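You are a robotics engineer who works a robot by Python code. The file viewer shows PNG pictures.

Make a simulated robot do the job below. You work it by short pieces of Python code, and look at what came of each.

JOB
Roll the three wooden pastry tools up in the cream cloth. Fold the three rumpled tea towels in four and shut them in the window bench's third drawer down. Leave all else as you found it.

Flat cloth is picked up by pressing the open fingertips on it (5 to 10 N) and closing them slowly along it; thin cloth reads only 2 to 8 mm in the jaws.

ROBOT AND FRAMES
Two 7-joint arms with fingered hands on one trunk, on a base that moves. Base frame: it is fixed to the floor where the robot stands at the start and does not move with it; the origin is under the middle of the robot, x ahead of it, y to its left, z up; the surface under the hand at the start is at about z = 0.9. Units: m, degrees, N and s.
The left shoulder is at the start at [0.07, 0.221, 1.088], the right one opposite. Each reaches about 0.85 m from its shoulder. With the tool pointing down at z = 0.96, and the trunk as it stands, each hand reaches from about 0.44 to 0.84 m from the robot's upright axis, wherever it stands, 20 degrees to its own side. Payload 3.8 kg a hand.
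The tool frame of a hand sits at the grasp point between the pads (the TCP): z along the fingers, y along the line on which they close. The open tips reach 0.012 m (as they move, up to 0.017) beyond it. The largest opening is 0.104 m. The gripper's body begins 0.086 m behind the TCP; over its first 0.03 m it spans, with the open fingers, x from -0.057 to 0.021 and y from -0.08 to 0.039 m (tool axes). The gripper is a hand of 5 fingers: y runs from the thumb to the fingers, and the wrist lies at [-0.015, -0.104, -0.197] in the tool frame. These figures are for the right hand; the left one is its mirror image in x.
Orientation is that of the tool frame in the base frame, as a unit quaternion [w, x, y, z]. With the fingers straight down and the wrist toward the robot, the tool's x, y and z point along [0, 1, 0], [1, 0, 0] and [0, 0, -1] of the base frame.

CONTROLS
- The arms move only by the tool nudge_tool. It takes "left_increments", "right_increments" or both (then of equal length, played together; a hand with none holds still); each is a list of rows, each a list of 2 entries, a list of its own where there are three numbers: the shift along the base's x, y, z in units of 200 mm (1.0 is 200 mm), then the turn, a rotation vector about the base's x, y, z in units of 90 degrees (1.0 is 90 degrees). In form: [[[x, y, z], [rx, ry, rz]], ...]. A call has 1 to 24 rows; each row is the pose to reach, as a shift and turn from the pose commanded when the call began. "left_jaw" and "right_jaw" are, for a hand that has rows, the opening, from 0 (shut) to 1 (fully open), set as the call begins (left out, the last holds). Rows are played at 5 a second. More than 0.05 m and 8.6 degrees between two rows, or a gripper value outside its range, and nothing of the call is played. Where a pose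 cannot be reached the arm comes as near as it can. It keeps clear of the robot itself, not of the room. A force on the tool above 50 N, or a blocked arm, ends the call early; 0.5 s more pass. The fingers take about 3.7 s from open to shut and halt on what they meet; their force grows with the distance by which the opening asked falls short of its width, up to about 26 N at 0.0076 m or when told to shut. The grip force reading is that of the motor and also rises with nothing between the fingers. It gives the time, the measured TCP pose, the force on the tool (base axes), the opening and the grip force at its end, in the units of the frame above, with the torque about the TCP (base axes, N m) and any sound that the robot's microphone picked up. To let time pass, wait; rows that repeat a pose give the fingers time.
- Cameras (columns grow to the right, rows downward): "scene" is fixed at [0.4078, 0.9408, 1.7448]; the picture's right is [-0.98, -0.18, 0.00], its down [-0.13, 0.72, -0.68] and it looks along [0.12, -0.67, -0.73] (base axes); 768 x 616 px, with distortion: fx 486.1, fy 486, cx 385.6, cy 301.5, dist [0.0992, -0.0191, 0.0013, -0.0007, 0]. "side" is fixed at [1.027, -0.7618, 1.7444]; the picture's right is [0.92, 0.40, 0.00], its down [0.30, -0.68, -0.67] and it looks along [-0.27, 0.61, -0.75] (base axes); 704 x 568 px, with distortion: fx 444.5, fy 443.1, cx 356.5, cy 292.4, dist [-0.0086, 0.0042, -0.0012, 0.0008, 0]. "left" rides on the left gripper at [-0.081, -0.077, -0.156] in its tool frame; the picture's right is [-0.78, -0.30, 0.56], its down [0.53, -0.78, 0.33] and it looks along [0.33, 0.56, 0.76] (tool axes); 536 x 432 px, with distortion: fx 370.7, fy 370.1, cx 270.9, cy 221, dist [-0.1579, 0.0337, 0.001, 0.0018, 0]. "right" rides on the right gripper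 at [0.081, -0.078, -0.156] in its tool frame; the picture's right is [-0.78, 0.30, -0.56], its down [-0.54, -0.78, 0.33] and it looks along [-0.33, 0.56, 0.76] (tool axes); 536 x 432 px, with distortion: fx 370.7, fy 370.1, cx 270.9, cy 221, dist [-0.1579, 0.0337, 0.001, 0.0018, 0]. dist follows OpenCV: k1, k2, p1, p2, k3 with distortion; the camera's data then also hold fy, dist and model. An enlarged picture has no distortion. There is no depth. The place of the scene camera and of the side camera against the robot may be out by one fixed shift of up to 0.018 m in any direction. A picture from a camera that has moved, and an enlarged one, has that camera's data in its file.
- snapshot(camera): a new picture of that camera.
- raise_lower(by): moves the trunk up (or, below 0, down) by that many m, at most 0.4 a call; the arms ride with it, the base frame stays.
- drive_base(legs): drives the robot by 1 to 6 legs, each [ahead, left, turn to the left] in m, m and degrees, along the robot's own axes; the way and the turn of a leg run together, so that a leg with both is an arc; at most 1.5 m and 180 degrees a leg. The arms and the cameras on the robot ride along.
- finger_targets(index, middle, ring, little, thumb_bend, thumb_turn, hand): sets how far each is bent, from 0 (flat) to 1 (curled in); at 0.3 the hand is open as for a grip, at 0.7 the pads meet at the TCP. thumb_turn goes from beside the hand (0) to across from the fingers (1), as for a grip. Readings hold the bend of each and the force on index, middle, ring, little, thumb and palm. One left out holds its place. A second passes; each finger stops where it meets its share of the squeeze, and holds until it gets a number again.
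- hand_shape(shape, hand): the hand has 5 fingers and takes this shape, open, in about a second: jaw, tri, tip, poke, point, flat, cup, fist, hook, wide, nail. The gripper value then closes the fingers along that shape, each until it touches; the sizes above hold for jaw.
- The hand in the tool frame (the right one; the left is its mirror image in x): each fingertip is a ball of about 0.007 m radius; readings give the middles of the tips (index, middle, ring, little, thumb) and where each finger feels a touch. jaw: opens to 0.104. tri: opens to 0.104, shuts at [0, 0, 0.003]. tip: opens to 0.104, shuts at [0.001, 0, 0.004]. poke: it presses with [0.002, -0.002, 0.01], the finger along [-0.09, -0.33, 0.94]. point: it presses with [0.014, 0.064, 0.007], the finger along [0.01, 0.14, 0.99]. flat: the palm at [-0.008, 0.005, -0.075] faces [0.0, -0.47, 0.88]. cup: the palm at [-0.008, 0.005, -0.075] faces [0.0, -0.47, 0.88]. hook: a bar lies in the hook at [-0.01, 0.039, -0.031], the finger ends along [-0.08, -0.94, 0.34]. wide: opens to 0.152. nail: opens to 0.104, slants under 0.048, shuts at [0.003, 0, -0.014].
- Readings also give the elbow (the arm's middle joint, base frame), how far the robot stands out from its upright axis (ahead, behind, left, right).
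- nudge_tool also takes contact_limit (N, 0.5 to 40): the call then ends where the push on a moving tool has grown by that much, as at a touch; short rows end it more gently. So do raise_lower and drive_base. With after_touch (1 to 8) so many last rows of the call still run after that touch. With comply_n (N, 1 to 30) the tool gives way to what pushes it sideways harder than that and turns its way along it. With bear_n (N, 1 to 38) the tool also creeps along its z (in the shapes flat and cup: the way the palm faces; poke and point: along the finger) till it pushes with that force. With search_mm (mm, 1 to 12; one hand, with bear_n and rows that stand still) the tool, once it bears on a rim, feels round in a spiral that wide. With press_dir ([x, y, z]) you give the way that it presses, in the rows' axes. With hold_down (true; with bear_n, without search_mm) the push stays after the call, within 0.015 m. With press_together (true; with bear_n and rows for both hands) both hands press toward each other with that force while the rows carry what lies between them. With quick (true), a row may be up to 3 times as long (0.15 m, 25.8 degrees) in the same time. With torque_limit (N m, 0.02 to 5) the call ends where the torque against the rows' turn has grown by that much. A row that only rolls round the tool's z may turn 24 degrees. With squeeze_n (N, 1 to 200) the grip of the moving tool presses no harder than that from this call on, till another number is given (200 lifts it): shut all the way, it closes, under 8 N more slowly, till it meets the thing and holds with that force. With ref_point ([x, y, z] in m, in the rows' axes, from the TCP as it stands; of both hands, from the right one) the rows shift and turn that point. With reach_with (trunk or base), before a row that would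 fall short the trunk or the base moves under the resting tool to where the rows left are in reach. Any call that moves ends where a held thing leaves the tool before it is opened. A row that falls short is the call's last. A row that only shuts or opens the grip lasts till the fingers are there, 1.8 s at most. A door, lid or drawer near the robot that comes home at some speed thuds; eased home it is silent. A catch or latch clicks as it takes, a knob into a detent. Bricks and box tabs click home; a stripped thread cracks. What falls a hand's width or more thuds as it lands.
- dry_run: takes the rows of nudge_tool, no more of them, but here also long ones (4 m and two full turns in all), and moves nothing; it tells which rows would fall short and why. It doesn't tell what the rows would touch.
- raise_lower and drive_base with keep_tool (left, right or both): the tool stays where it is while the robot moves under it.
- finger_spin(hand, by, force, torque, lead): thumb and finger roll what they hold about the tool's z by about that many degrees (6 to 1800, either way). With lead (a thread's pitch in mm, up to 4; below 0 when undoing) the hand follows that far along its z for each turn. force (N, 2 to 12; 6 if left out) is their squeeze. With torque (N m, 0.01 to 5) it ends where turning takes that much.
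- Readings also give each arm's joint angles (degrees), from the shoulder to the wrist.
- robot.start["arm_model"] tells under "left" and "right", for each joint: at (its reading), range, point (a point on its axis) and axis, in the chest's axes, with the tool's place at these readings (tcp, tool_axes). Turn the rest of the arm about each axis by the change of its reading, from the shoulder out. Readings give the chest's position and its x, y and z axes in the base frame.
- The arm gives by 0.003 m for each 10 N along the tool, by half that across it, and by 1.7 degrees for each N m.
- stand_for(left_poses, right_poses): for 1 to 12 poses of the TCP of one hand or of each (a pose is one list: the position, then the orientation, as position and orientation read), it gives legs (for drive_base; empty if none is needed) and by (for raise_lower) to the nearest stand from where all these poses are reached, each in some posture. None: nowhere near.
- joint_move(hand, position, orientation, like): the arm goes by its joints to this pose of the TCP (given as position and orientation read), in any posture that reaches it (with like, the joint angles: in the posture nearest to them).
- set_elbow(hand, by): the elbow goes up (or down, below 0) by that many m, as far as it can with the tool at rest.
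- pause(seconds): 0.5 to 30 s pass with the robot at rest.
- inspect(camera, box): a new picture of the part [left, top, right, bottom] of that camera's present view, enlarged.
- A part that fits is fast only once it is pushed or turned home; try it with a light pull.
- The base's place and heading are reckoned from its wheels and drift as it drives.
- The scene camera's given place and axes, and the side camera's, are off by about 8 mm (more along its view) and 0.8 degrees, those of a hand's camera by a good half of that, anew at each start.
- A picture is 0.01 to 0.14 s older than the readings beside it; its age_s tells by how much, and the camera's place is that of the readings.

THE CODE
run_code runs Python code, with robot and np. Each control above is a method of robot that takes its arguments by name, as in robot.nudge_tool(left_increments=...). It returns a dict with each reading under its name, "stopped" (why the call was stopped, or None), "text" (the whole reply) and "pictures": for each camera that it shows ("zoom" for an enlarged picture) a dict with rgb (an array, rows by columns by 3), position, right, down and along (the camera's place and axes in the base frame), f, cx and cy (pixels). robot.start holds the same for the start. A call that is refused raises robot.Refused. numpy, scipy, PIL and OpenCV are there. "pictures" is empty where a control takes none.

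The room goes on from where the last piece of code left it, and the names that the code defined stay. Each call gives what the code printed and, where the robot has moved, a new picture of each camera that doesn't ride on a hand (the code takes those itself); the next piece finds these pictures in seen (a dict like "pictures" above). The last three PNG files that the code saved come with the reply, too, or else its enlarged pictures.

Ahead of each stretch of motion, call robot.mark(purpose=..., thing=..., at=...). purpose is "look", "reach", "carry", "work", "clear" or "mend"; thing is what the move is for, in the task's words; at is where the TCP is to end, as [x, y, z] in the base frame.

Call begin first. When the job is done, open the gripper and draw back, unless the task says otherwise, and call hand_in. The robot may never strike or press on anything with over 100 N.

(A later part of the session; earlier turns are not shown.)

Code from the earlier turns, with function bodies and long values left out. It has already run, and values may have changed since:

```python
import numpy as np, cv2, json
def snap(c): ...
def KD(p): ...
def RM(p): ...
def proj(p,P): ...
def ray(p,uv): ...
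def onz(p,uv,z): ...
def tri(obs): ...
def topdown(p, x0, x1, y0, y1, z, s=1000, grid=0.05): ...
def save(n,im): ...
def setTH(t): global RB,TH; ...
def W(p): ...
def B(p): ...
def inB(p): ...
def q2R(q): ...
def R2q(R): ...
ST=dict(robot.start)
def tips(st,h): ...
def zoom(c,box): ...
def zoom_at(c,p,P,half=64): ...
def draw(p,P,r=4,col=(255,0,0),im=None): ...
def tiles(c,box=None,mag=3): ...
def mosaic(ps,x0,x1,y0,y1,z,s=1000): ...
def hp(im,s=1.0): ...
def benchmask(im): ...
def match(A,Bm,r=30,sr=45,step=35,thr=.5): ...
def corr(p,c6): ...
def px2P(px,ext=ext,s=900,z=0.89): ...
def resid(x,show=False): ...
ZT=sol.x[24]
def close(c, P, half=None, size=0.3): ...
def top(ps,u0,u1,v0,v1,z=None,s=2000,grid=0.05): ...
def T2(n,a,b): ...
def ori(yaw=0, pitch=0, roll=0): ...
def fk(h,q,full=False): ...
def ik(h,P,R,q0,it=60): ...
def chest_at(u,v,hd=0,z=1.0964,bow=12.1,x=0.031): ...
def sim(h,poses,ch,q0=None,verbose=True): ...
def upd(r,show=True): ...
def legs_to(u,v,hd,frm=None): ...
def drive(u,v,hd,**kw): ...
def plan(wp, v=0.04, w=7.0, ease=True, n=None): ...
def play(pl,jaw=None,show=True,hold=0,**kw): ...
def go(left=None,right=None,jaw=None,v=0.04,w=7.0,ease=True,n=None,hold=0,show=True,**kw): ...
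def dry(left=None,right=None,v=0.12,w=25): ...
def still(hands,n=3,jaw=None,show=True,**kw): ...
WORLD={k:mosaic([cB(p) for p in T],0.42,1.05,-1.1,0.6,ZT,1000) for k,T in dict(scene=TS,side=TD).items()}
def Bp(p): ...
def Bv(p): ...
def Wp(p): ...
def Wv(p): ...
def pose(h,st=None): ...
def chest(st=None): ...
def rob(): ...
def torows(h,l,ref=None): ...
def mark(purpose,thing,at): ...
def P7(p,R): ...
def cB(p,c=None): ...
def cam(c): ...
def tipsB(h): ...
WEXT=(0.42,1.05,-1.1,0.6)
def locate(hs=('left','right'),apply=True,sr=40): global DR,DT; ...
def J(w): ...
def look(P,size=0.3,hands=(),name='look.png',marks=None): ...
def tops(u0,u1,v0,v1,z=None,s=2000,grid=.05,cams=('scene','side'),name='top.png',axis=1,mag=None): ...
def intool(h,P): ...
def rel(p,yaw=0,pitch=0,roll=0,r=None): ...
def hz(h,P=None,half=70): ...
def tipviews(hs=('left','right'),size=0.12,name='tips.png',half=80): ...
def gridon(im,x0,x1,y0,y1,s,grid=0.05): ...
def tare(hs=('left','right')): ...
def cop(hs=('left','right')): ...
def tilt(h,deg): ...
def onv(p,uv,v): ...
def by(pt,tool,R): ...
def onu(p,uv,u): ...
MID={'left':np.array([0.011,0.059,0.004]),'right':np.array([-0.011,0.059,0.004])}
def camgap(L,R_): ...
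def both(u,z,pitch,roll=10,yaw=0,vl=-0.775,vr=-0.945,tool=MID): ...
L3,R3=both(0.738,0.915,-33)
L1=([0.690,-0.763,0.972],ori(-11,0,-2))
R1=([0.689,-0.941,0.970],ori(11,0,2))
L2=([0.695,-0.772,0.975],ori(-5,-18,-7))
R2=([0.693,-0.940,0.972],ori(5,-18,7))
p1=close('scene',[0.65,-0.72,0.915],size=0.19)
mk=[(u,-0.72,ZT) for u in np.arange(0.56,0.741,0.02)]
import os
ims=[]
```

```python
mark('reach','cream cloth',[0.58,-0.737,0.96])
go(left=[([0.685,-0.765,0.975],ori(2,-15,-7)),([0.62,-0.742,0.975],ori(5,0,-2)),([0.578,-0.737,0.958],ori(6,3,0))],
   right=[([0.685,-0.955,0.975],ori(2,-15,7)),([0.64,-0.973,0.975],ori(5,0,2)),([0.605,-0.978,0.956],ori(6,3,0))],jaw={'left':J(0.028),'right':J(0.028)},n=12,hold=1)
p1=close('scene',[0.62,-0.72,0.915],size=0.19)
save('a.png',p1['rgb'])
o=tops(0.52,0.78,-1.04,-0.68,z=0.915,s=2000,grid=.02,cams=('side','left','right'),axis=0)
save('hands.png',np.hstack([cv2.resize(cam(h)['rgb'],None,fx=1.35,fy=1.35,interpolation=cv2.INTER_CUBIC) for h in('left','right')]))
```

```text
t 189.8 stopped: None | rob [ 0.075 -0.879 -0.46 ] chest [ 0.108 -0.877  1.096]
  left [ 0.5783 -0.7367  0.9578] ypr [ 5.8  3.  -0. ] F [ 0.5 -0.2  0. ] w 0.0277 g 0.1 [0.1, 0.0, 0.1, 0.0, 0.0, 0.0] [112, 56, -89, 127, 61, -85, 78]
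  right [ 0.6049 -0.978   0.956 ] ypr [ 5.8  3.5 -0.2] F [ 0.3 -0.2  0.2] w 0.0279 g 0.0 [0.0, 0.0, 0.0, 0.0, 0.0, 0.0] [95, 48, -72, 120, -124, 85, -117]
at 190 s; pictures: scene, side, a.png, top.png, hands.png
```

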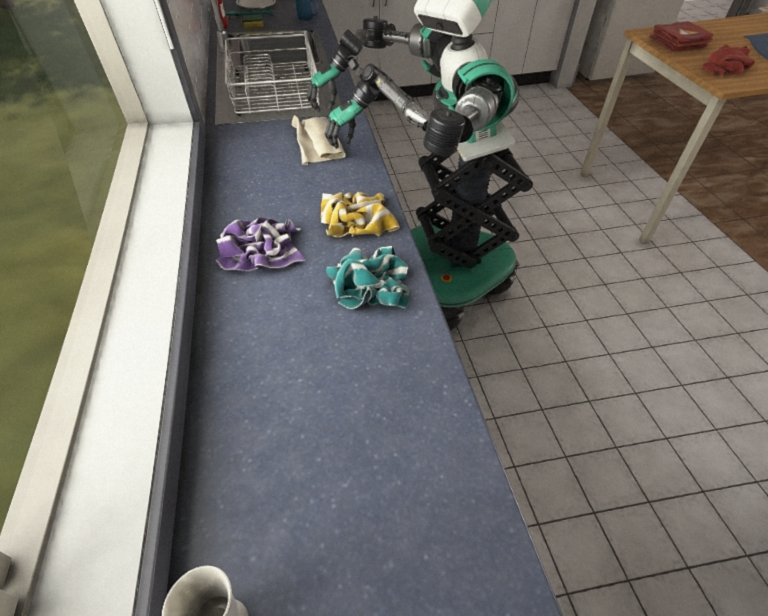

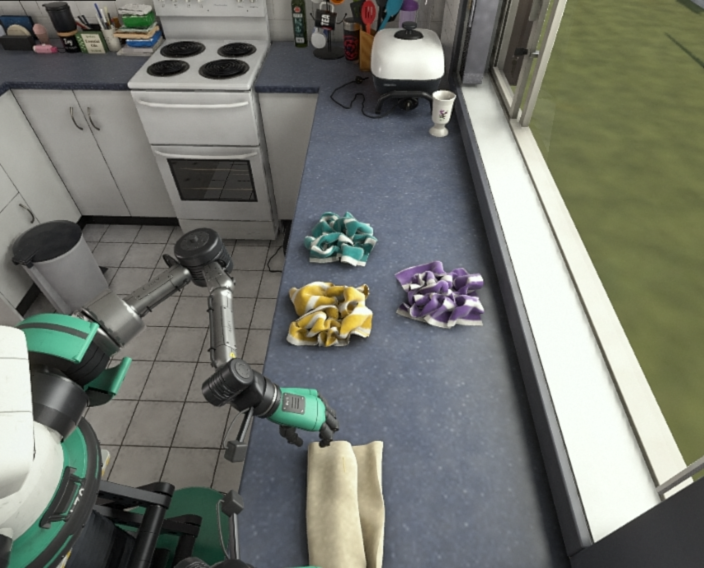

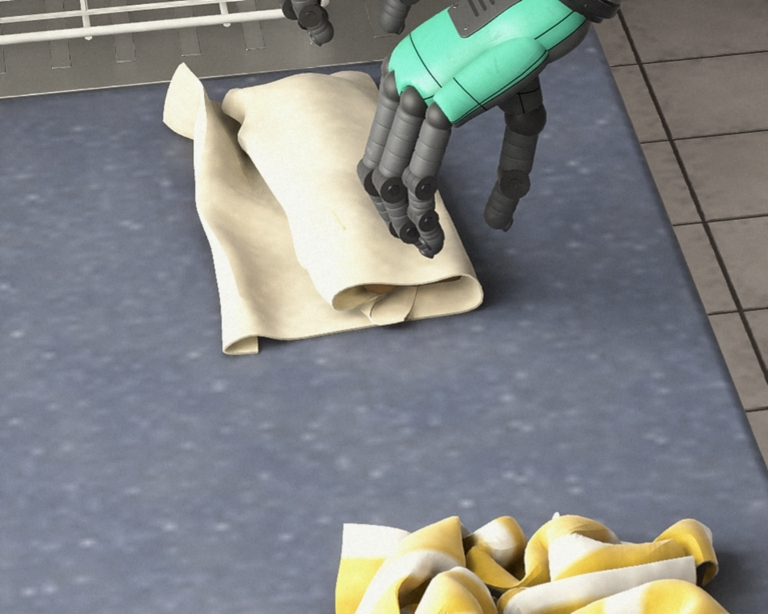

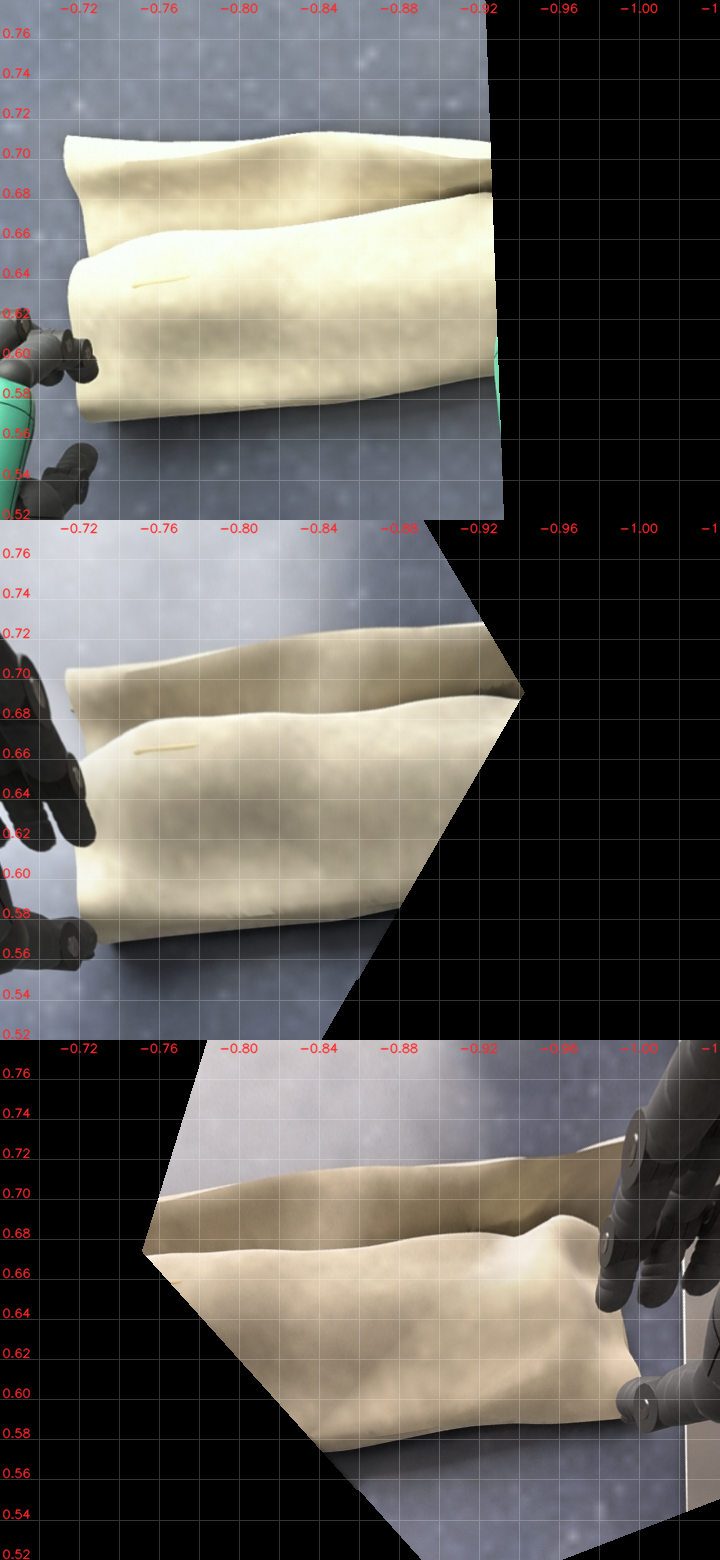

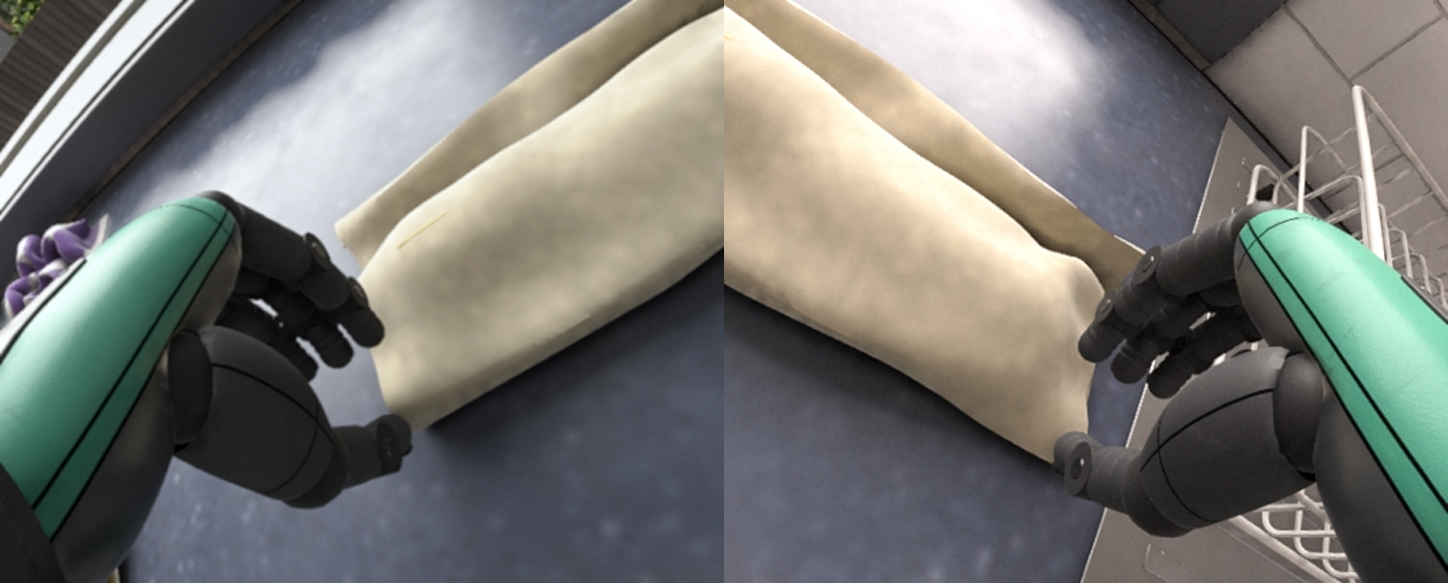

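```python
tare()
go(left=[([0.578,-0.735,0.935],ori(6,0,0))],right=[([0.599,-0.977,0.933],ori(6,0,0))],n=3,ease=False,show=False)
go(left=[([0.578,-0.735,0.9155],None)],right=[([0.599,-0.977,0.913],None)],n=5,ease=False,contact_limit=4)
cs=look([0.6,-0.74,0.92],0.2,hands=('left','right'))
```

```text
t 192.5 stopped: stopped in row 5 (right hand): the force on the tool changed by as much as was asked; the commanded pose now lies on the row's line, as far along as the tool got | rob [ 0.075 -0.879 -0.46 ] chest [ 0.107 -0.877  1.096]
  left [ 0.5772 -0.7341  0.9182] ypr [6.2 0.3 0.3] F [ 0.4 -0.1  1.6] w 0.0276 g 0.1 [0.0, 0.0, 0.0, 0.0, 0.0, 0.0] [108, 56, -91, 126, 58, -83, 79]
  right [ 0.5989 -0.9773  0.9168] ypr [5.8 0.3 0.4] F [-0.3 -0.3  0.9] w 0.0289 g 0.0 [0.1, 0.0, 0.1, 0.0, 0.0, 0.0] [92, 49, -74, 120, -125, 83, -116]
at 193 s; pictures: scene, side, look.png, hands.png
```

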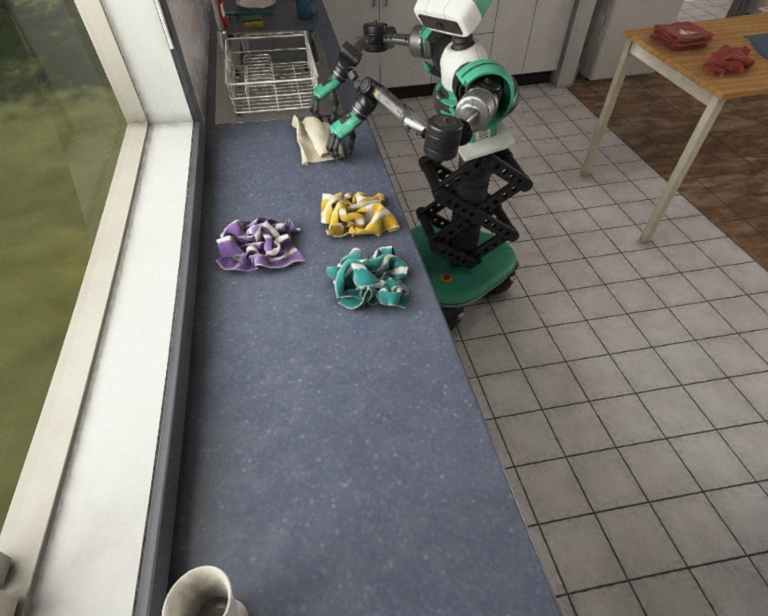

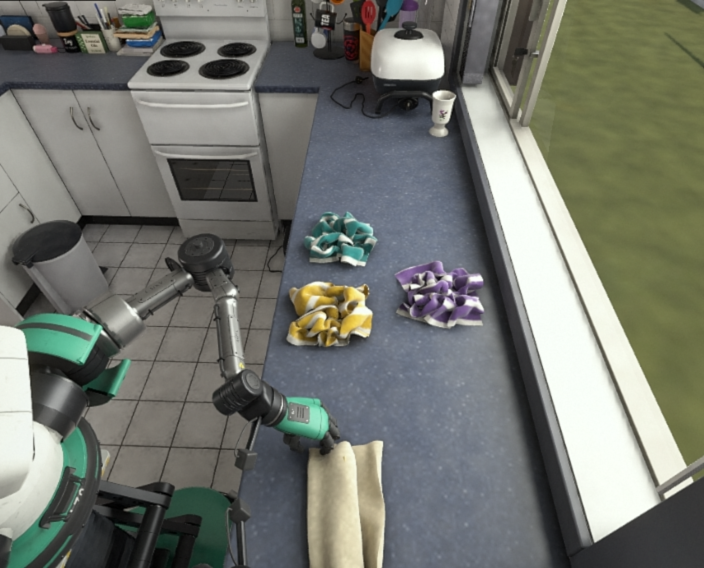

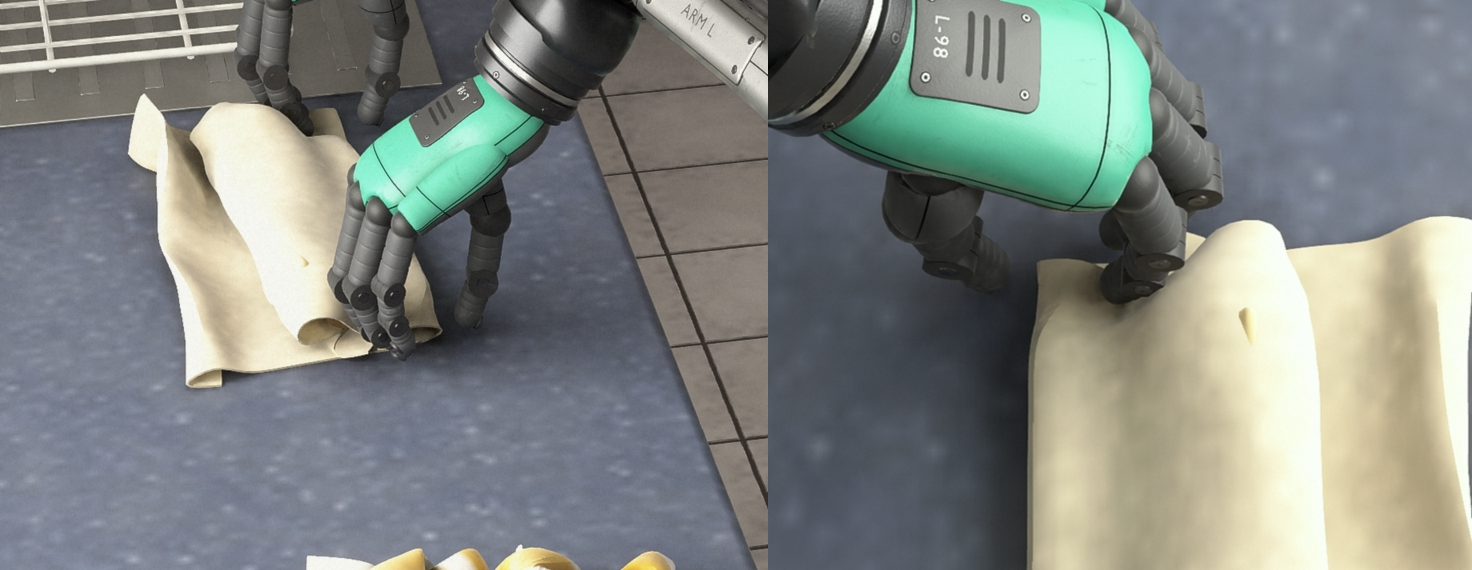

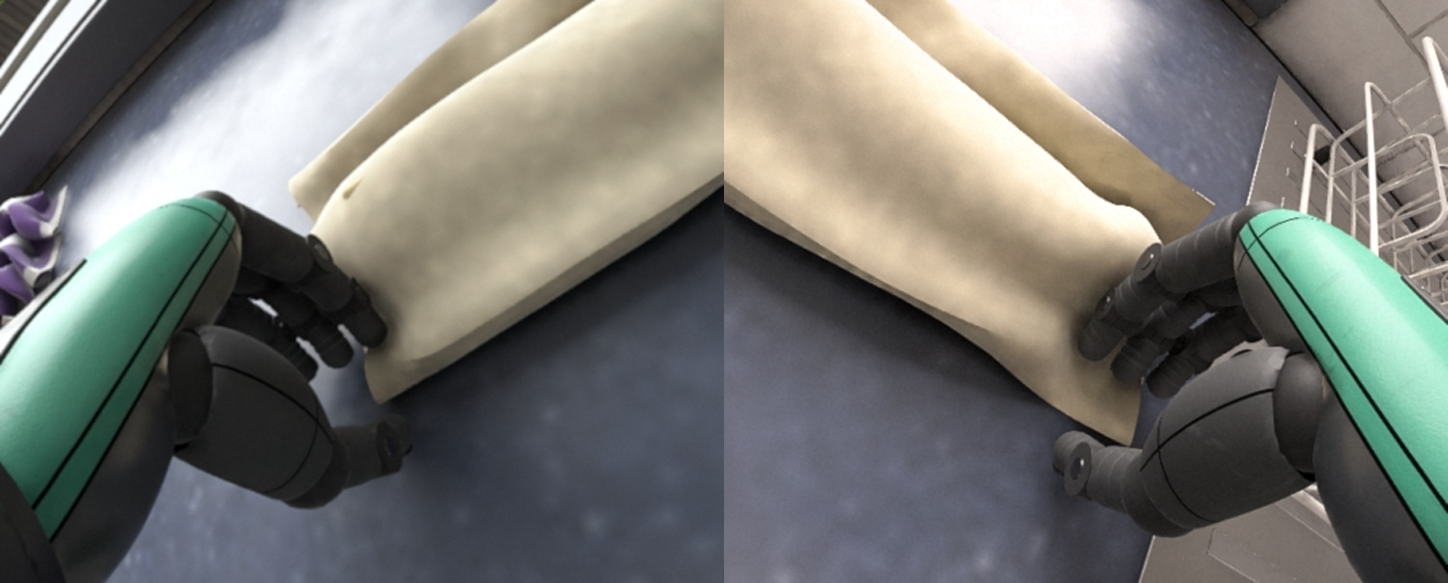

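```python
def about(h,R,tip=0,d=(0,0,0)):
    t=np.array(ST[h+'_fingertips'][tip]); p,R0_=pose(h); return by(p+R0_@t+np.array(d),t,R)
mark('work','cream cloth',[0.582,-0.738,0.917])
go(left=[about('left',ori(12,8,0),d=(0,-0.001,0))],right=[about('right',ori(4,8,0),d=(0,0,-0.001))],n=2,ease=False,show=False)
still(['left','right'],2,bear_n=4)
pl_,pr_=pose('left')[0],pose('right')[0]
go(left=[(pl_+[0.005,0,0],None)],right=[(pr_+[0.005,0,0],None)],n=5,hold=2,ease=False,jaw={'left':0,'right':0},squeeze_n=22,bear_n=4)
cs=look([0.6,-0.74,0.92],0.2,hands=('left','right'))
```

```text
t 194.5 stopped: None | rob [ 0.075 -0.879 -0.46 ] chest [ 0.107 -0.877  1.096]
  left [ 0.5764 -0.7375  0.9178] ypr [12.1  7.9 -0.3] F [-0.3  1.2  6.2] w 0.027 g 0.1 [0.0, 0.0, 0.0, 0.1, 6.0, 0.0] [107, 54, -92, 131, 48, -88, 90]
  right [ 0.5979 -0.9766  0.9147] ypr [ 4.2  7.4 -0.2] F [ 0.7 -0.6  4.2] w 0.0283 g 0.1 [0.0, 0.0, 0.0, 0.0, 3.9, 0.0] [90, 50, -76, 125, -135, 82, -111]
t 201.1 stopped: None | rob [ 0.075 -0.879 -0.46 ] chest [ 0.107 -0.877  1.096]
  left [ 0.5816 -0.7379  0.915 ] ypr [11.9  7.9 -0.3] F [-0.8 -0.9  3.3] w 0.0 g 22.0 [0.1, 0.0, 0.0, 0.0, 0.1, 0.0] [106, 54, -92, 130, 47, -88, 89]
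  right [ 0.6026 -0.9767  0.9124] ypr [ 4.3  7.3 -0.2] F [-0.6  0.9  3.3] w 0.0 g 22.0 [0.0, 0.0, 0.0, 0.1, 0.0, 0.1] [90, 50, -76, 124, -135, 82, -111]
at 202 s; pictures: scene, side, look.png, hands.png
```

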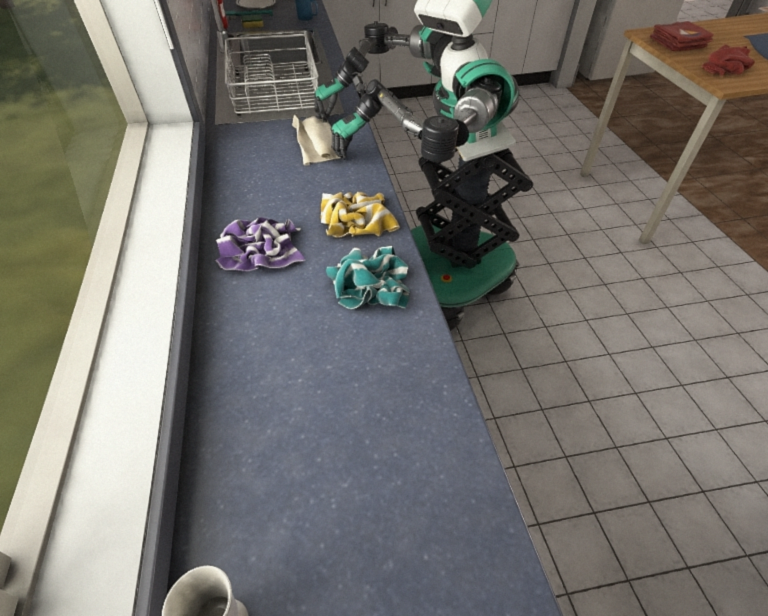

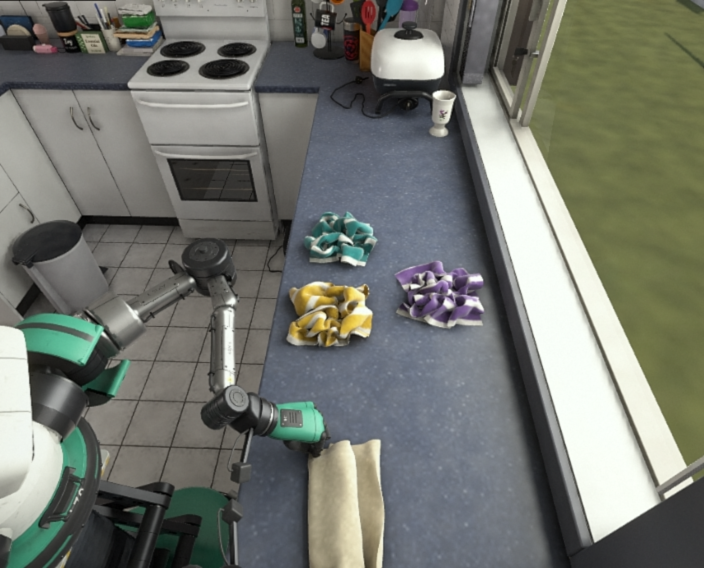

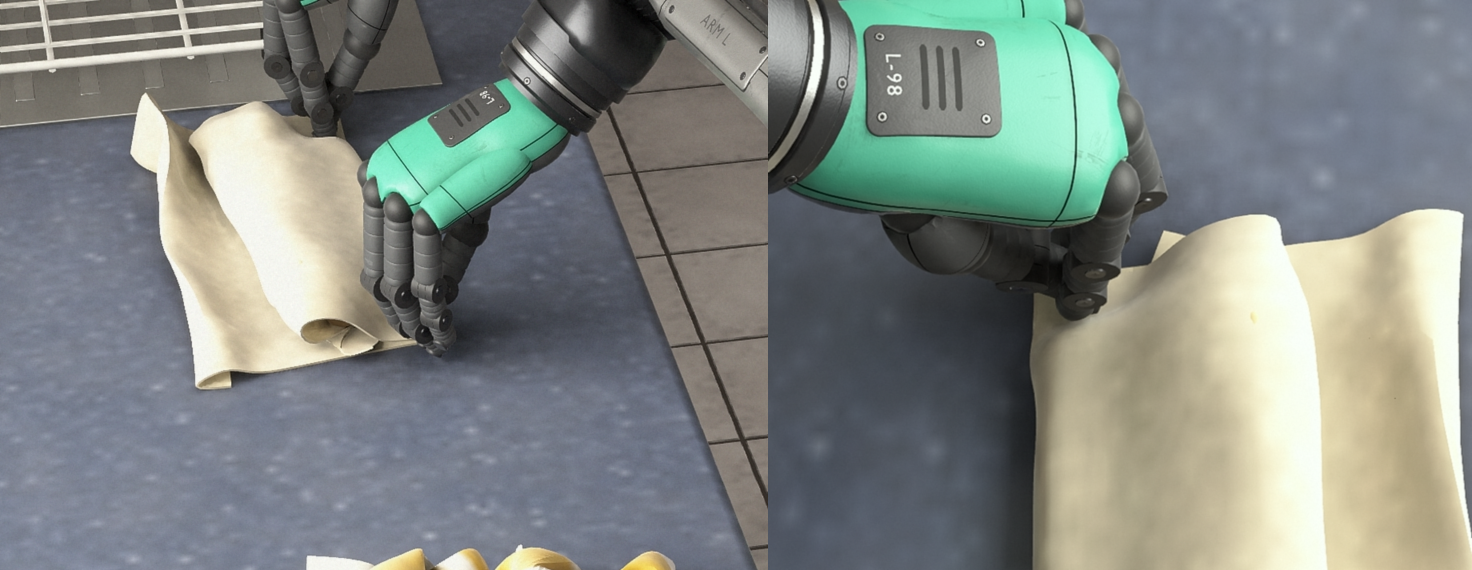

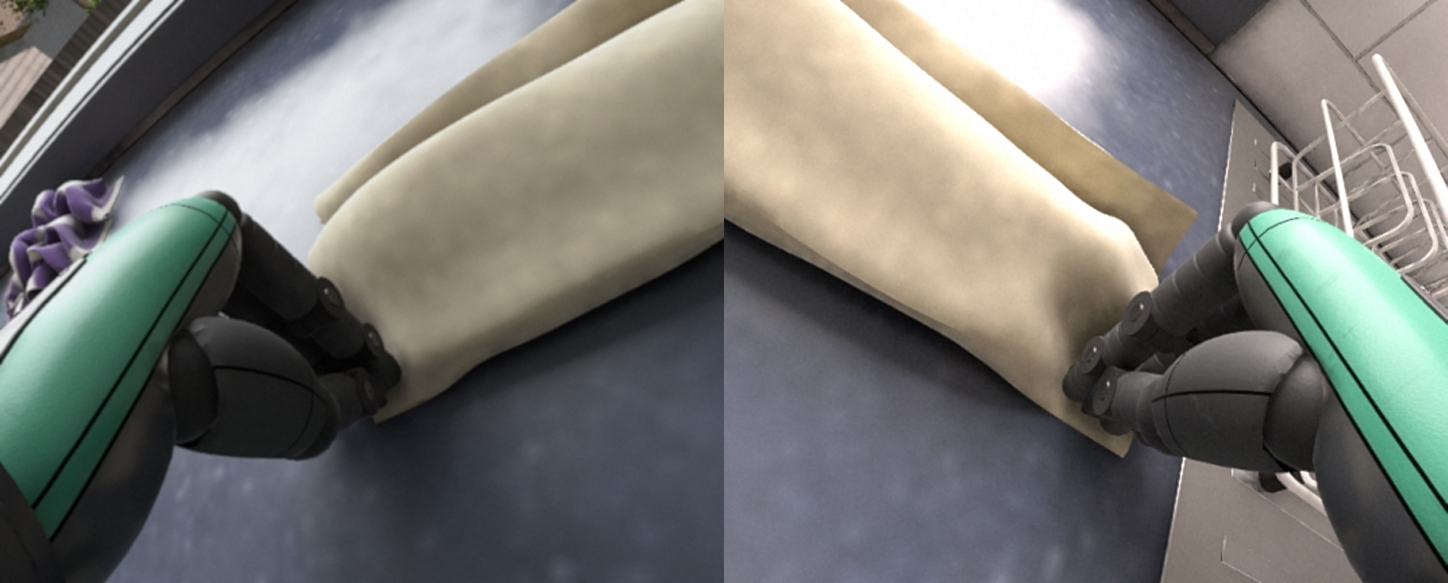

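```python
mark('mend','cream cloth',[0.57,-0.84,0.99])
go(left=[([0.58,-0.74,0.96],ori(10,6,0)),([0.57,-0.845,0.985],ori(4,3,0))],right=[([0.595,-0.985,0.96],None),([0.50,-1.11,1.02],ori(10,5,0))],jaw={'left':J(0.05),'right':J(0.05)},squeeze_n=200)
upd(robot.hand_shape(shape='flat',hand='left'))
print(np.array(ST['left_fingertips']).round(3)); print(tipsB('left').round(3))
p1=close('scene',[0.64,-0.8,0.915],size=0.3)
save('a.png',p1['rgb'])
o=tops(0.52,0.78,-1.04,-0.68,z=0.92,s=2000,grid=.02,cams=('side','left'),axis=0)
```

```text
t 204.4 stopped: None | rob [ 0.075 -0.879 -0.46 ] chest [ 0.107 -0.877  1.097]
  left [ 0.5707 -0.8448  0.9831] ypr [4.3 3.  0.4] F [ 0.5 -0.   0.2] w 0.0495 g 0.1 [0.0, 0.1, 0.0, 0.0, 0.0, 0.1] [113, 34, -85, 118, 63, -94, 86]
  right [ 0.5011 -1.11    1.0182] ypr [10.1  5.1 -0. ] F [ 0.3  0.1 -0.1] w 0.0498 g 0.1 [0.1, 0.0, 0.0, 0.0, 0.1, 0.0] [96, 87, -58, 140, -99, 77, -135]
t 205.3 stopped: None | rob [ 0.075 -0.879 -0.46 ] chest [ 0.107 -0.877  1.097]
  left [ 0.5706 -0.8448  0.9834] ypr [4.3 3.1 0.5] F [ 0.6 -0.1  0.4] w 0.0959 g 0.1 [0.0, 0.0, 0.0, 0.0, 0.0, 0.1] [113, 34, -85, 118, 63, -94, 86]
  right [ 0.501  -1.1101  1.0184] ypr [10.1  5.1 -0. ] F [ 0.4  0.1 -0.1] w 0.0498 g 0.1 [0.0, 0.1, 0.0, 0.0, 0.0, 0.0] [96, 87, -58, 140, -99, 77, -135]
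[[-0.011  0.092 -0.02 ]
 [ 0.011  0.1   -0.014]
 [ 0.033  0.095 -0.021]
 [ 0.054  0.07  -0.03 ]
 [-0.047  0.054 -0.046]]
[[ 0.662 -0.849  1.008]
 [ 0.668 -0.827  1.003]
 [ 0.662 -0.805  1.009]
 [ 0.635 -0.786  1.018]
 [ 0.625 -0.888  1.032]]
at 205 s; pictures: scene, side, a.png, top.png
```

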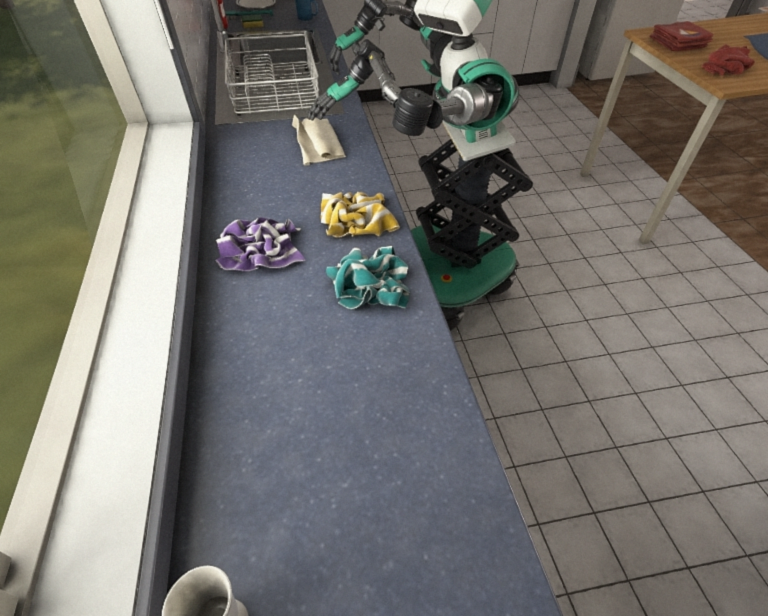

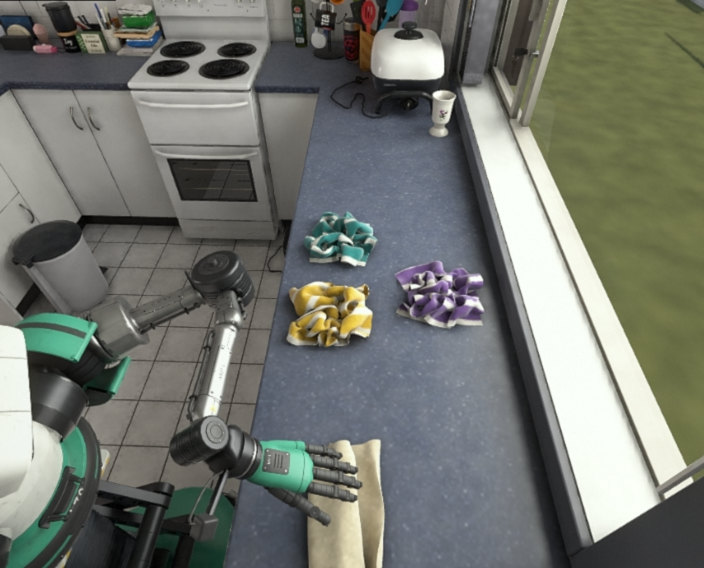

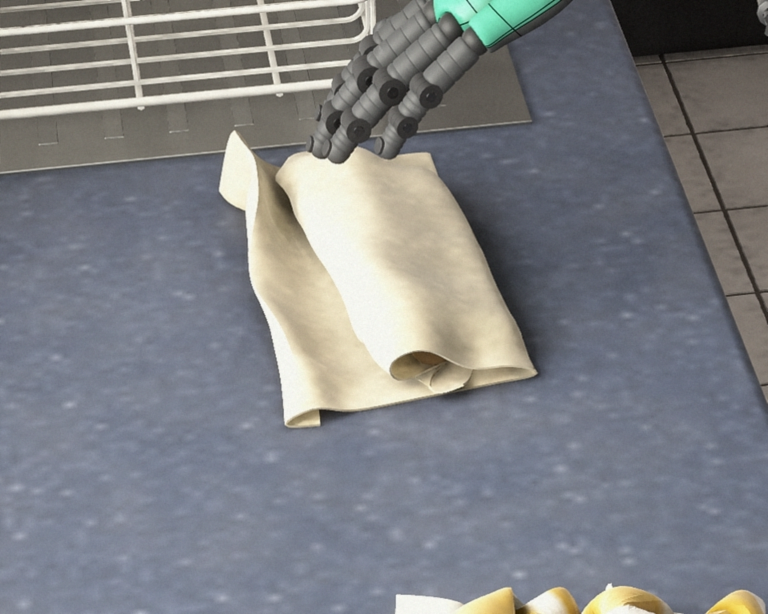

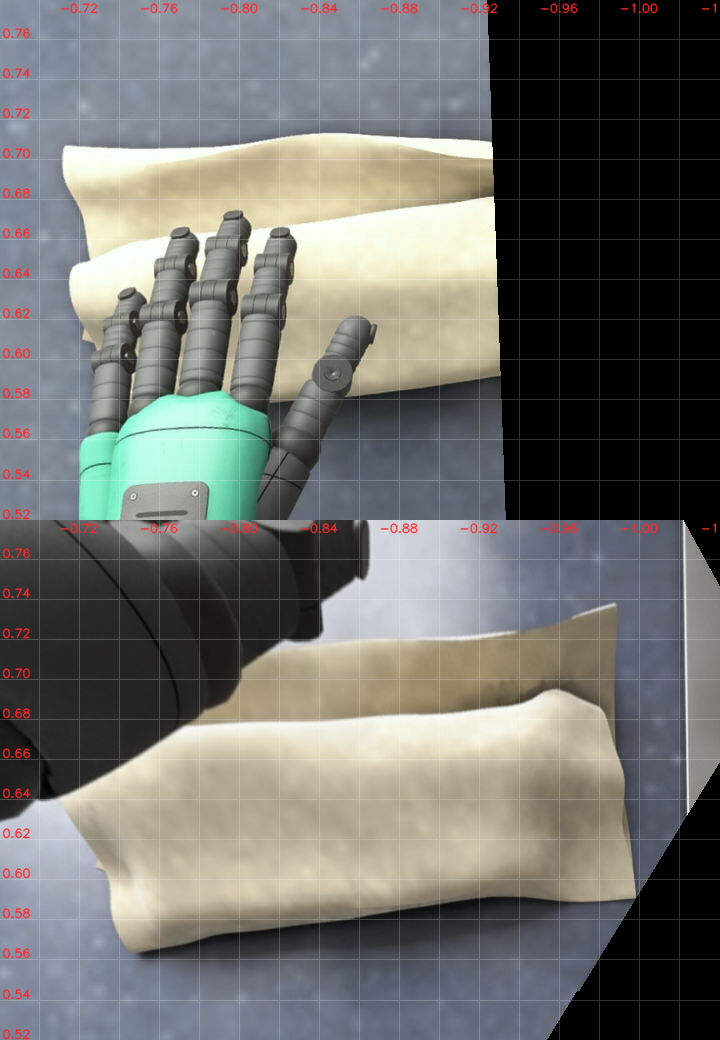

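```python
print(ST['left_bend'])
p1=close('scene',[0.62,-0.82,1.02],size=0.2); p2=close('side',[0.62,-0.82,1.02],size=0.2)
t=tipsB('left'); P,R=pose('left')
mk=list(t)+[P+R@np.array([0.011,y,z]) for y,z in((0.005,-0.075),(0.04,-0.056),(0.07,-0.04))]
save('a.png',np.hstack([draw(p1,mk,im=p1['rgb'].copy(),r=3)[:568],draw(p2,mk,im=p2['rgb'].copy(),r=3)]))
```

```text
[0.05, 0.04, 0.03, 0.1, 0.33, 0.08]
Traceback (most recent call last):
  File "code81", line 5, in <module>
    save('a.png',np.hstack([draw(p1,mk,im=p1['rgb'].copy(),r=3)[:568],draw(p2,mk,im=p2['rgb'].copy(),r=3)]))
                 ~~~~~~~~~^^^^^^^^^^^^^^^^^^^^^^^^^^^^^^^^^^^^^^^^^^^^^^^^^^^^^^^^^^^^^^^^^^^^^^^^^^^^^^^^^
ValueError: all the input array dimensions except for the concatenation axis must match exactly, but along dimension 0, the array at index 0 has size 568 and the array at index 1 has size 570
at 205 s; pictures: 609_zoom.png, 610_zoom.png
```

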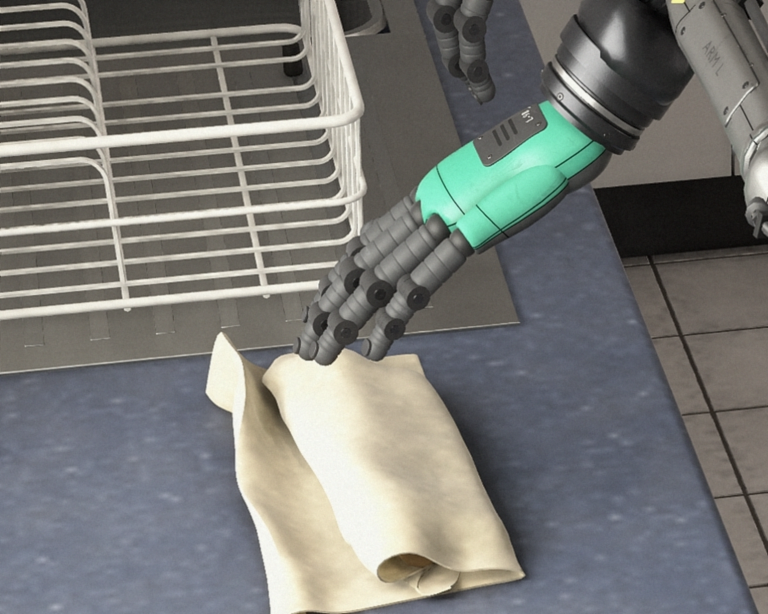

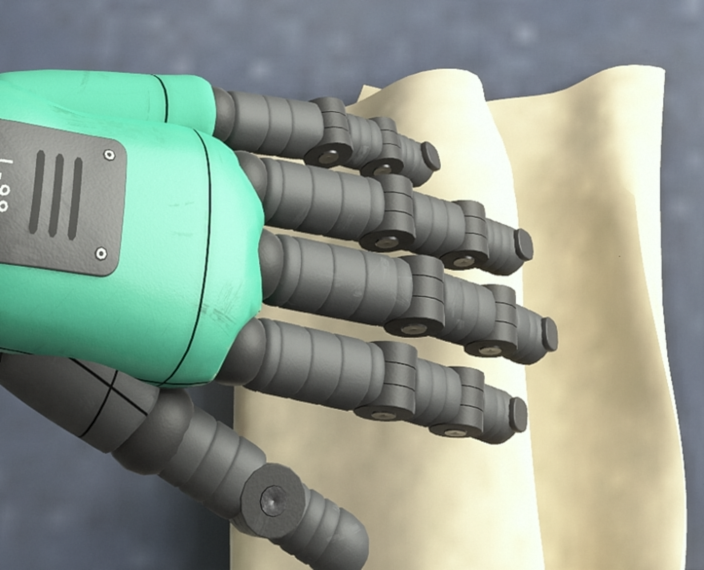

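```python
J_=[tri([(p1,a),(p2,b)])[0] for a,b in(((435,228),(250,182)),((376,284),(393,212)),((343,322),(467,235)),((326,352),(514,250)))]
J_=np.array(J_);print(J_.round(4)); d=np.diff(J_,axis=0); print(np.degrees(np.arctan2(-d[:,2],d[:,0])),np.linalg.norm(d,axis=1))
```

```text
[[ 0.5935 -0.8102  1.0652]
 [ 0.6284 -0.8069  1.0397]
 [ 0.6479 -0.8055  1.0215]
 [ 0.6596 -0.8037  1.0068]]
[36.11010747 43.10337641 51.27162557] [0.04334159 0.02670572 0.01890994]
at 205 s; pictures: none, as the robot has not moved
```

```python
FM=np.array(ST['left_fingertips'][1]); RP=ori(5,17,0)
mark('work','cream cloth',by([0.74,-0.846,0.922],FM,RP)[0])
go(left=[by([0.683,-0.852,0.952],FM,RP)],show=False)
tare(['left'])
go(left=[by([0.683,-0.852,0.925],FM,RP)],n=6,ease=False,contact_limit=5)
print(tipsB('left').round(3),ST['left_touch'])
still(['left'],3,bear_n=12,press_dir=[0,0,-1])
print(tipsB('left').round(3),ST['left_touch'])
cs=look([0.66,-0.8,0.92],0.28)
```

```text
t 208.3 stopped: None | rob [ 0.075 -0.879 -0.46 ] chest [ 0.108 -0.877  1.096]
  left [ 0.594  -0.8708  0.8833] ypr [ 4.6 17.3  0.3] F [ 0.7 -0.3  2.4] w 0.0 g 0.1 [0.1, 0.0, 0.0, 0.0, 0.0, 0.0] [104, 28, -100, 120, 34, -90, 101]
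  right [ 0.5009 -1.1102  1.0183] ypr [10.1  5.1 -0. ] F [ 0.3 -0.2 -0.2] w 0.0498 g 0.1 [0.0, 0.1, 0.0, 0.1, 0.0, 0.1] [96, 87, -57, 140, -99, 77, -135]
[[ 0.679 -0.876  0.936]
 [ 0.689 -0.852  0.933]
 [ 0.677 -0.832  0.935]
 [ 0.652 -0.812  0.943]
 [ 0.638 -0.908  0.945]] [None, None, None, None, [-0.0032, -0.0247, 0.0123]]
t 209.5 stopped: None | rob [ 0.075 -0.879 -0.46 ] chest [ 0.107 -0.877  1.096]
  left [ 0.5936 -0.8702  0.879 ] ypr [ 4.6 18.   0.5] F [0.9 0.2 8. ] w 0.0 g 0.1 [0.0, 0.0, 0.0, 0.0, 1.1, 0.1] [104, 28, -101, 120, 32, -91, 102]
  right [ 0.5005 -1.1101  1.0184] ypr [10.1  5.1 -0. ] F [ 0.2 -0.2 -0.3] w 0.0498 g 0.0 [0.1, 0.0, 0.0, 0.0, 0.1, 0.0] [96, 87, -57, 140, -99, 77, -135]
[[ 0.677 -0.876  0.932]
 [ 0.688 -0.852  0.93 ]
 [ 0.676 -0.831  0.932]
 [ 0.65  -0.811  0.94 ]
 [ 0.635 -0.908  0.941]] [None, None, None, None, [-0.0394, 0.057, -0.0416]]
at 210 s; pictures: scene, side, look.png
```

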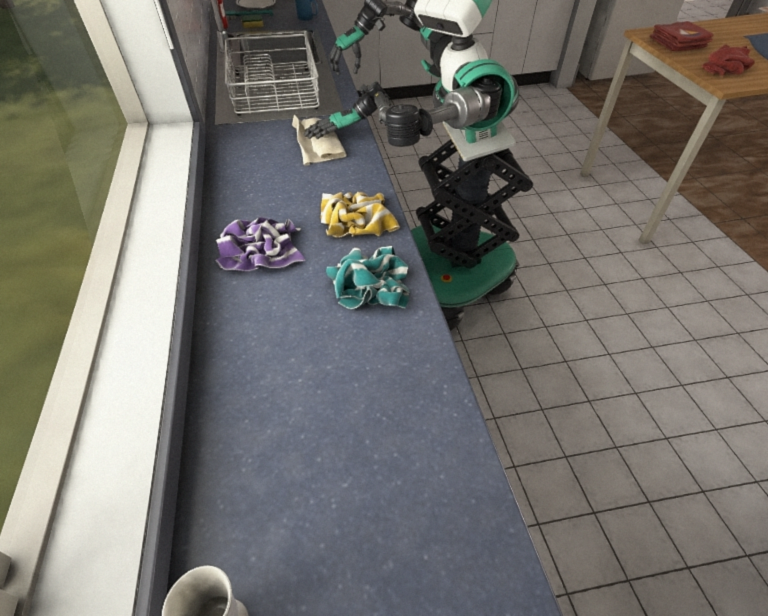

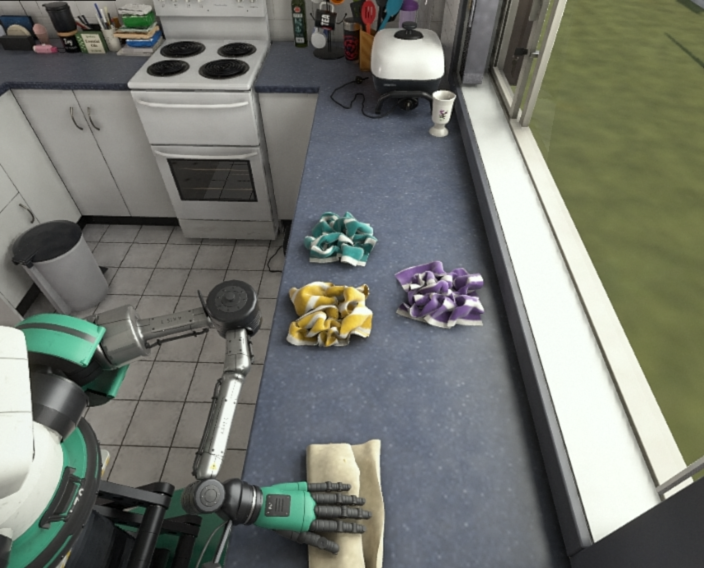

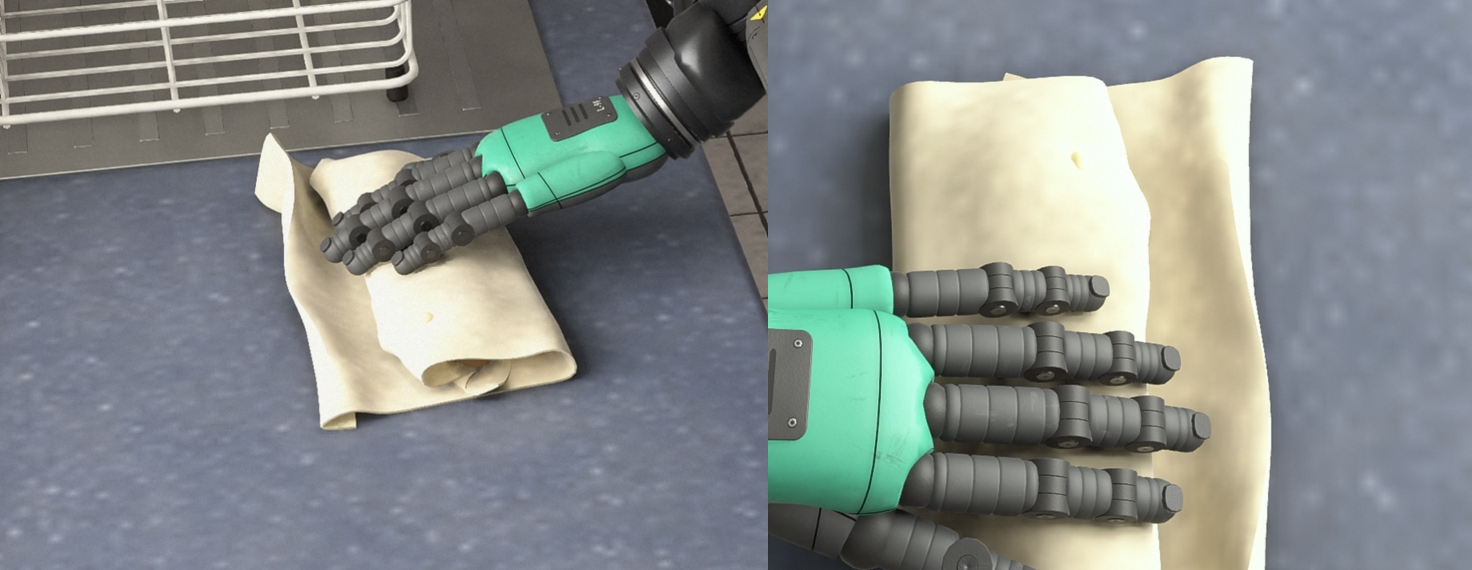

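```python
upd(robot.finger_targets(little=0,thumb_bend=0.1,thumb_turn=0,hand='left'),False)
print(tipsB('left').round(3),ST['left_bend'])
p0=pose('left')[0]; dr=np.array([np.cos(np.radians(4)),np.sin(np.radians(4)),0])
go(left=[(p0+dr*0.045+[0,0,-0.011],None)],n=8,ease=False,bear_n=13,press_dir=[0,0,-1])
print(tipsB('left').round(3))
cs=look([0.66,-0.8,0.92],0.28)
```

```text
[[ 0.678 -0.875  0.93 ]
 [ 0.688 -0.852  0.928]
 [ 0.676 -0.831  0.93 ]
 [ 0.652 -0.811  0.94 ]
 [ 0.578 -0.975  0.941]] [0.0, 0.0, 0.0, 0.0, 0.07, 0.05]
t 216.1 stopped: None | rob [ 0.075 -0.879 -0.46 ] chest [ 0.107 -0.877  1.096]
  left [ 0.639  -0.8669  0.8673] ypr [ 4.9 18.2  0.8] F [ 2.3 -1.  11.9] w 0.1663 g 2.8 [0.1, 0.1, 0.1, 5.8, 0.0, 0.1] [102, 27, -101, 112, 30, -84, 98]
  right [ 0.5003 -1.1103  1.0187] ypr [10.1  5.1 -0. ] F [ 0.4 -0.1 -0.2] w 0.0498 g 0.0 [0.0, 0.0, 0.1, 0.1, 0.1, 0.0] [96, 87, -57, 140, -99, 77, -135]
[[ 0.724 -0.872  0.921]
 [ 0.733 -0.849  0.919]
 [ 0.721 -0.828  0.921]
 [ 0.695 -0.807  0.928]
 [ 0.579 -0.98   0.936]]
at 216 s; pictures: scene, side, look.png
```

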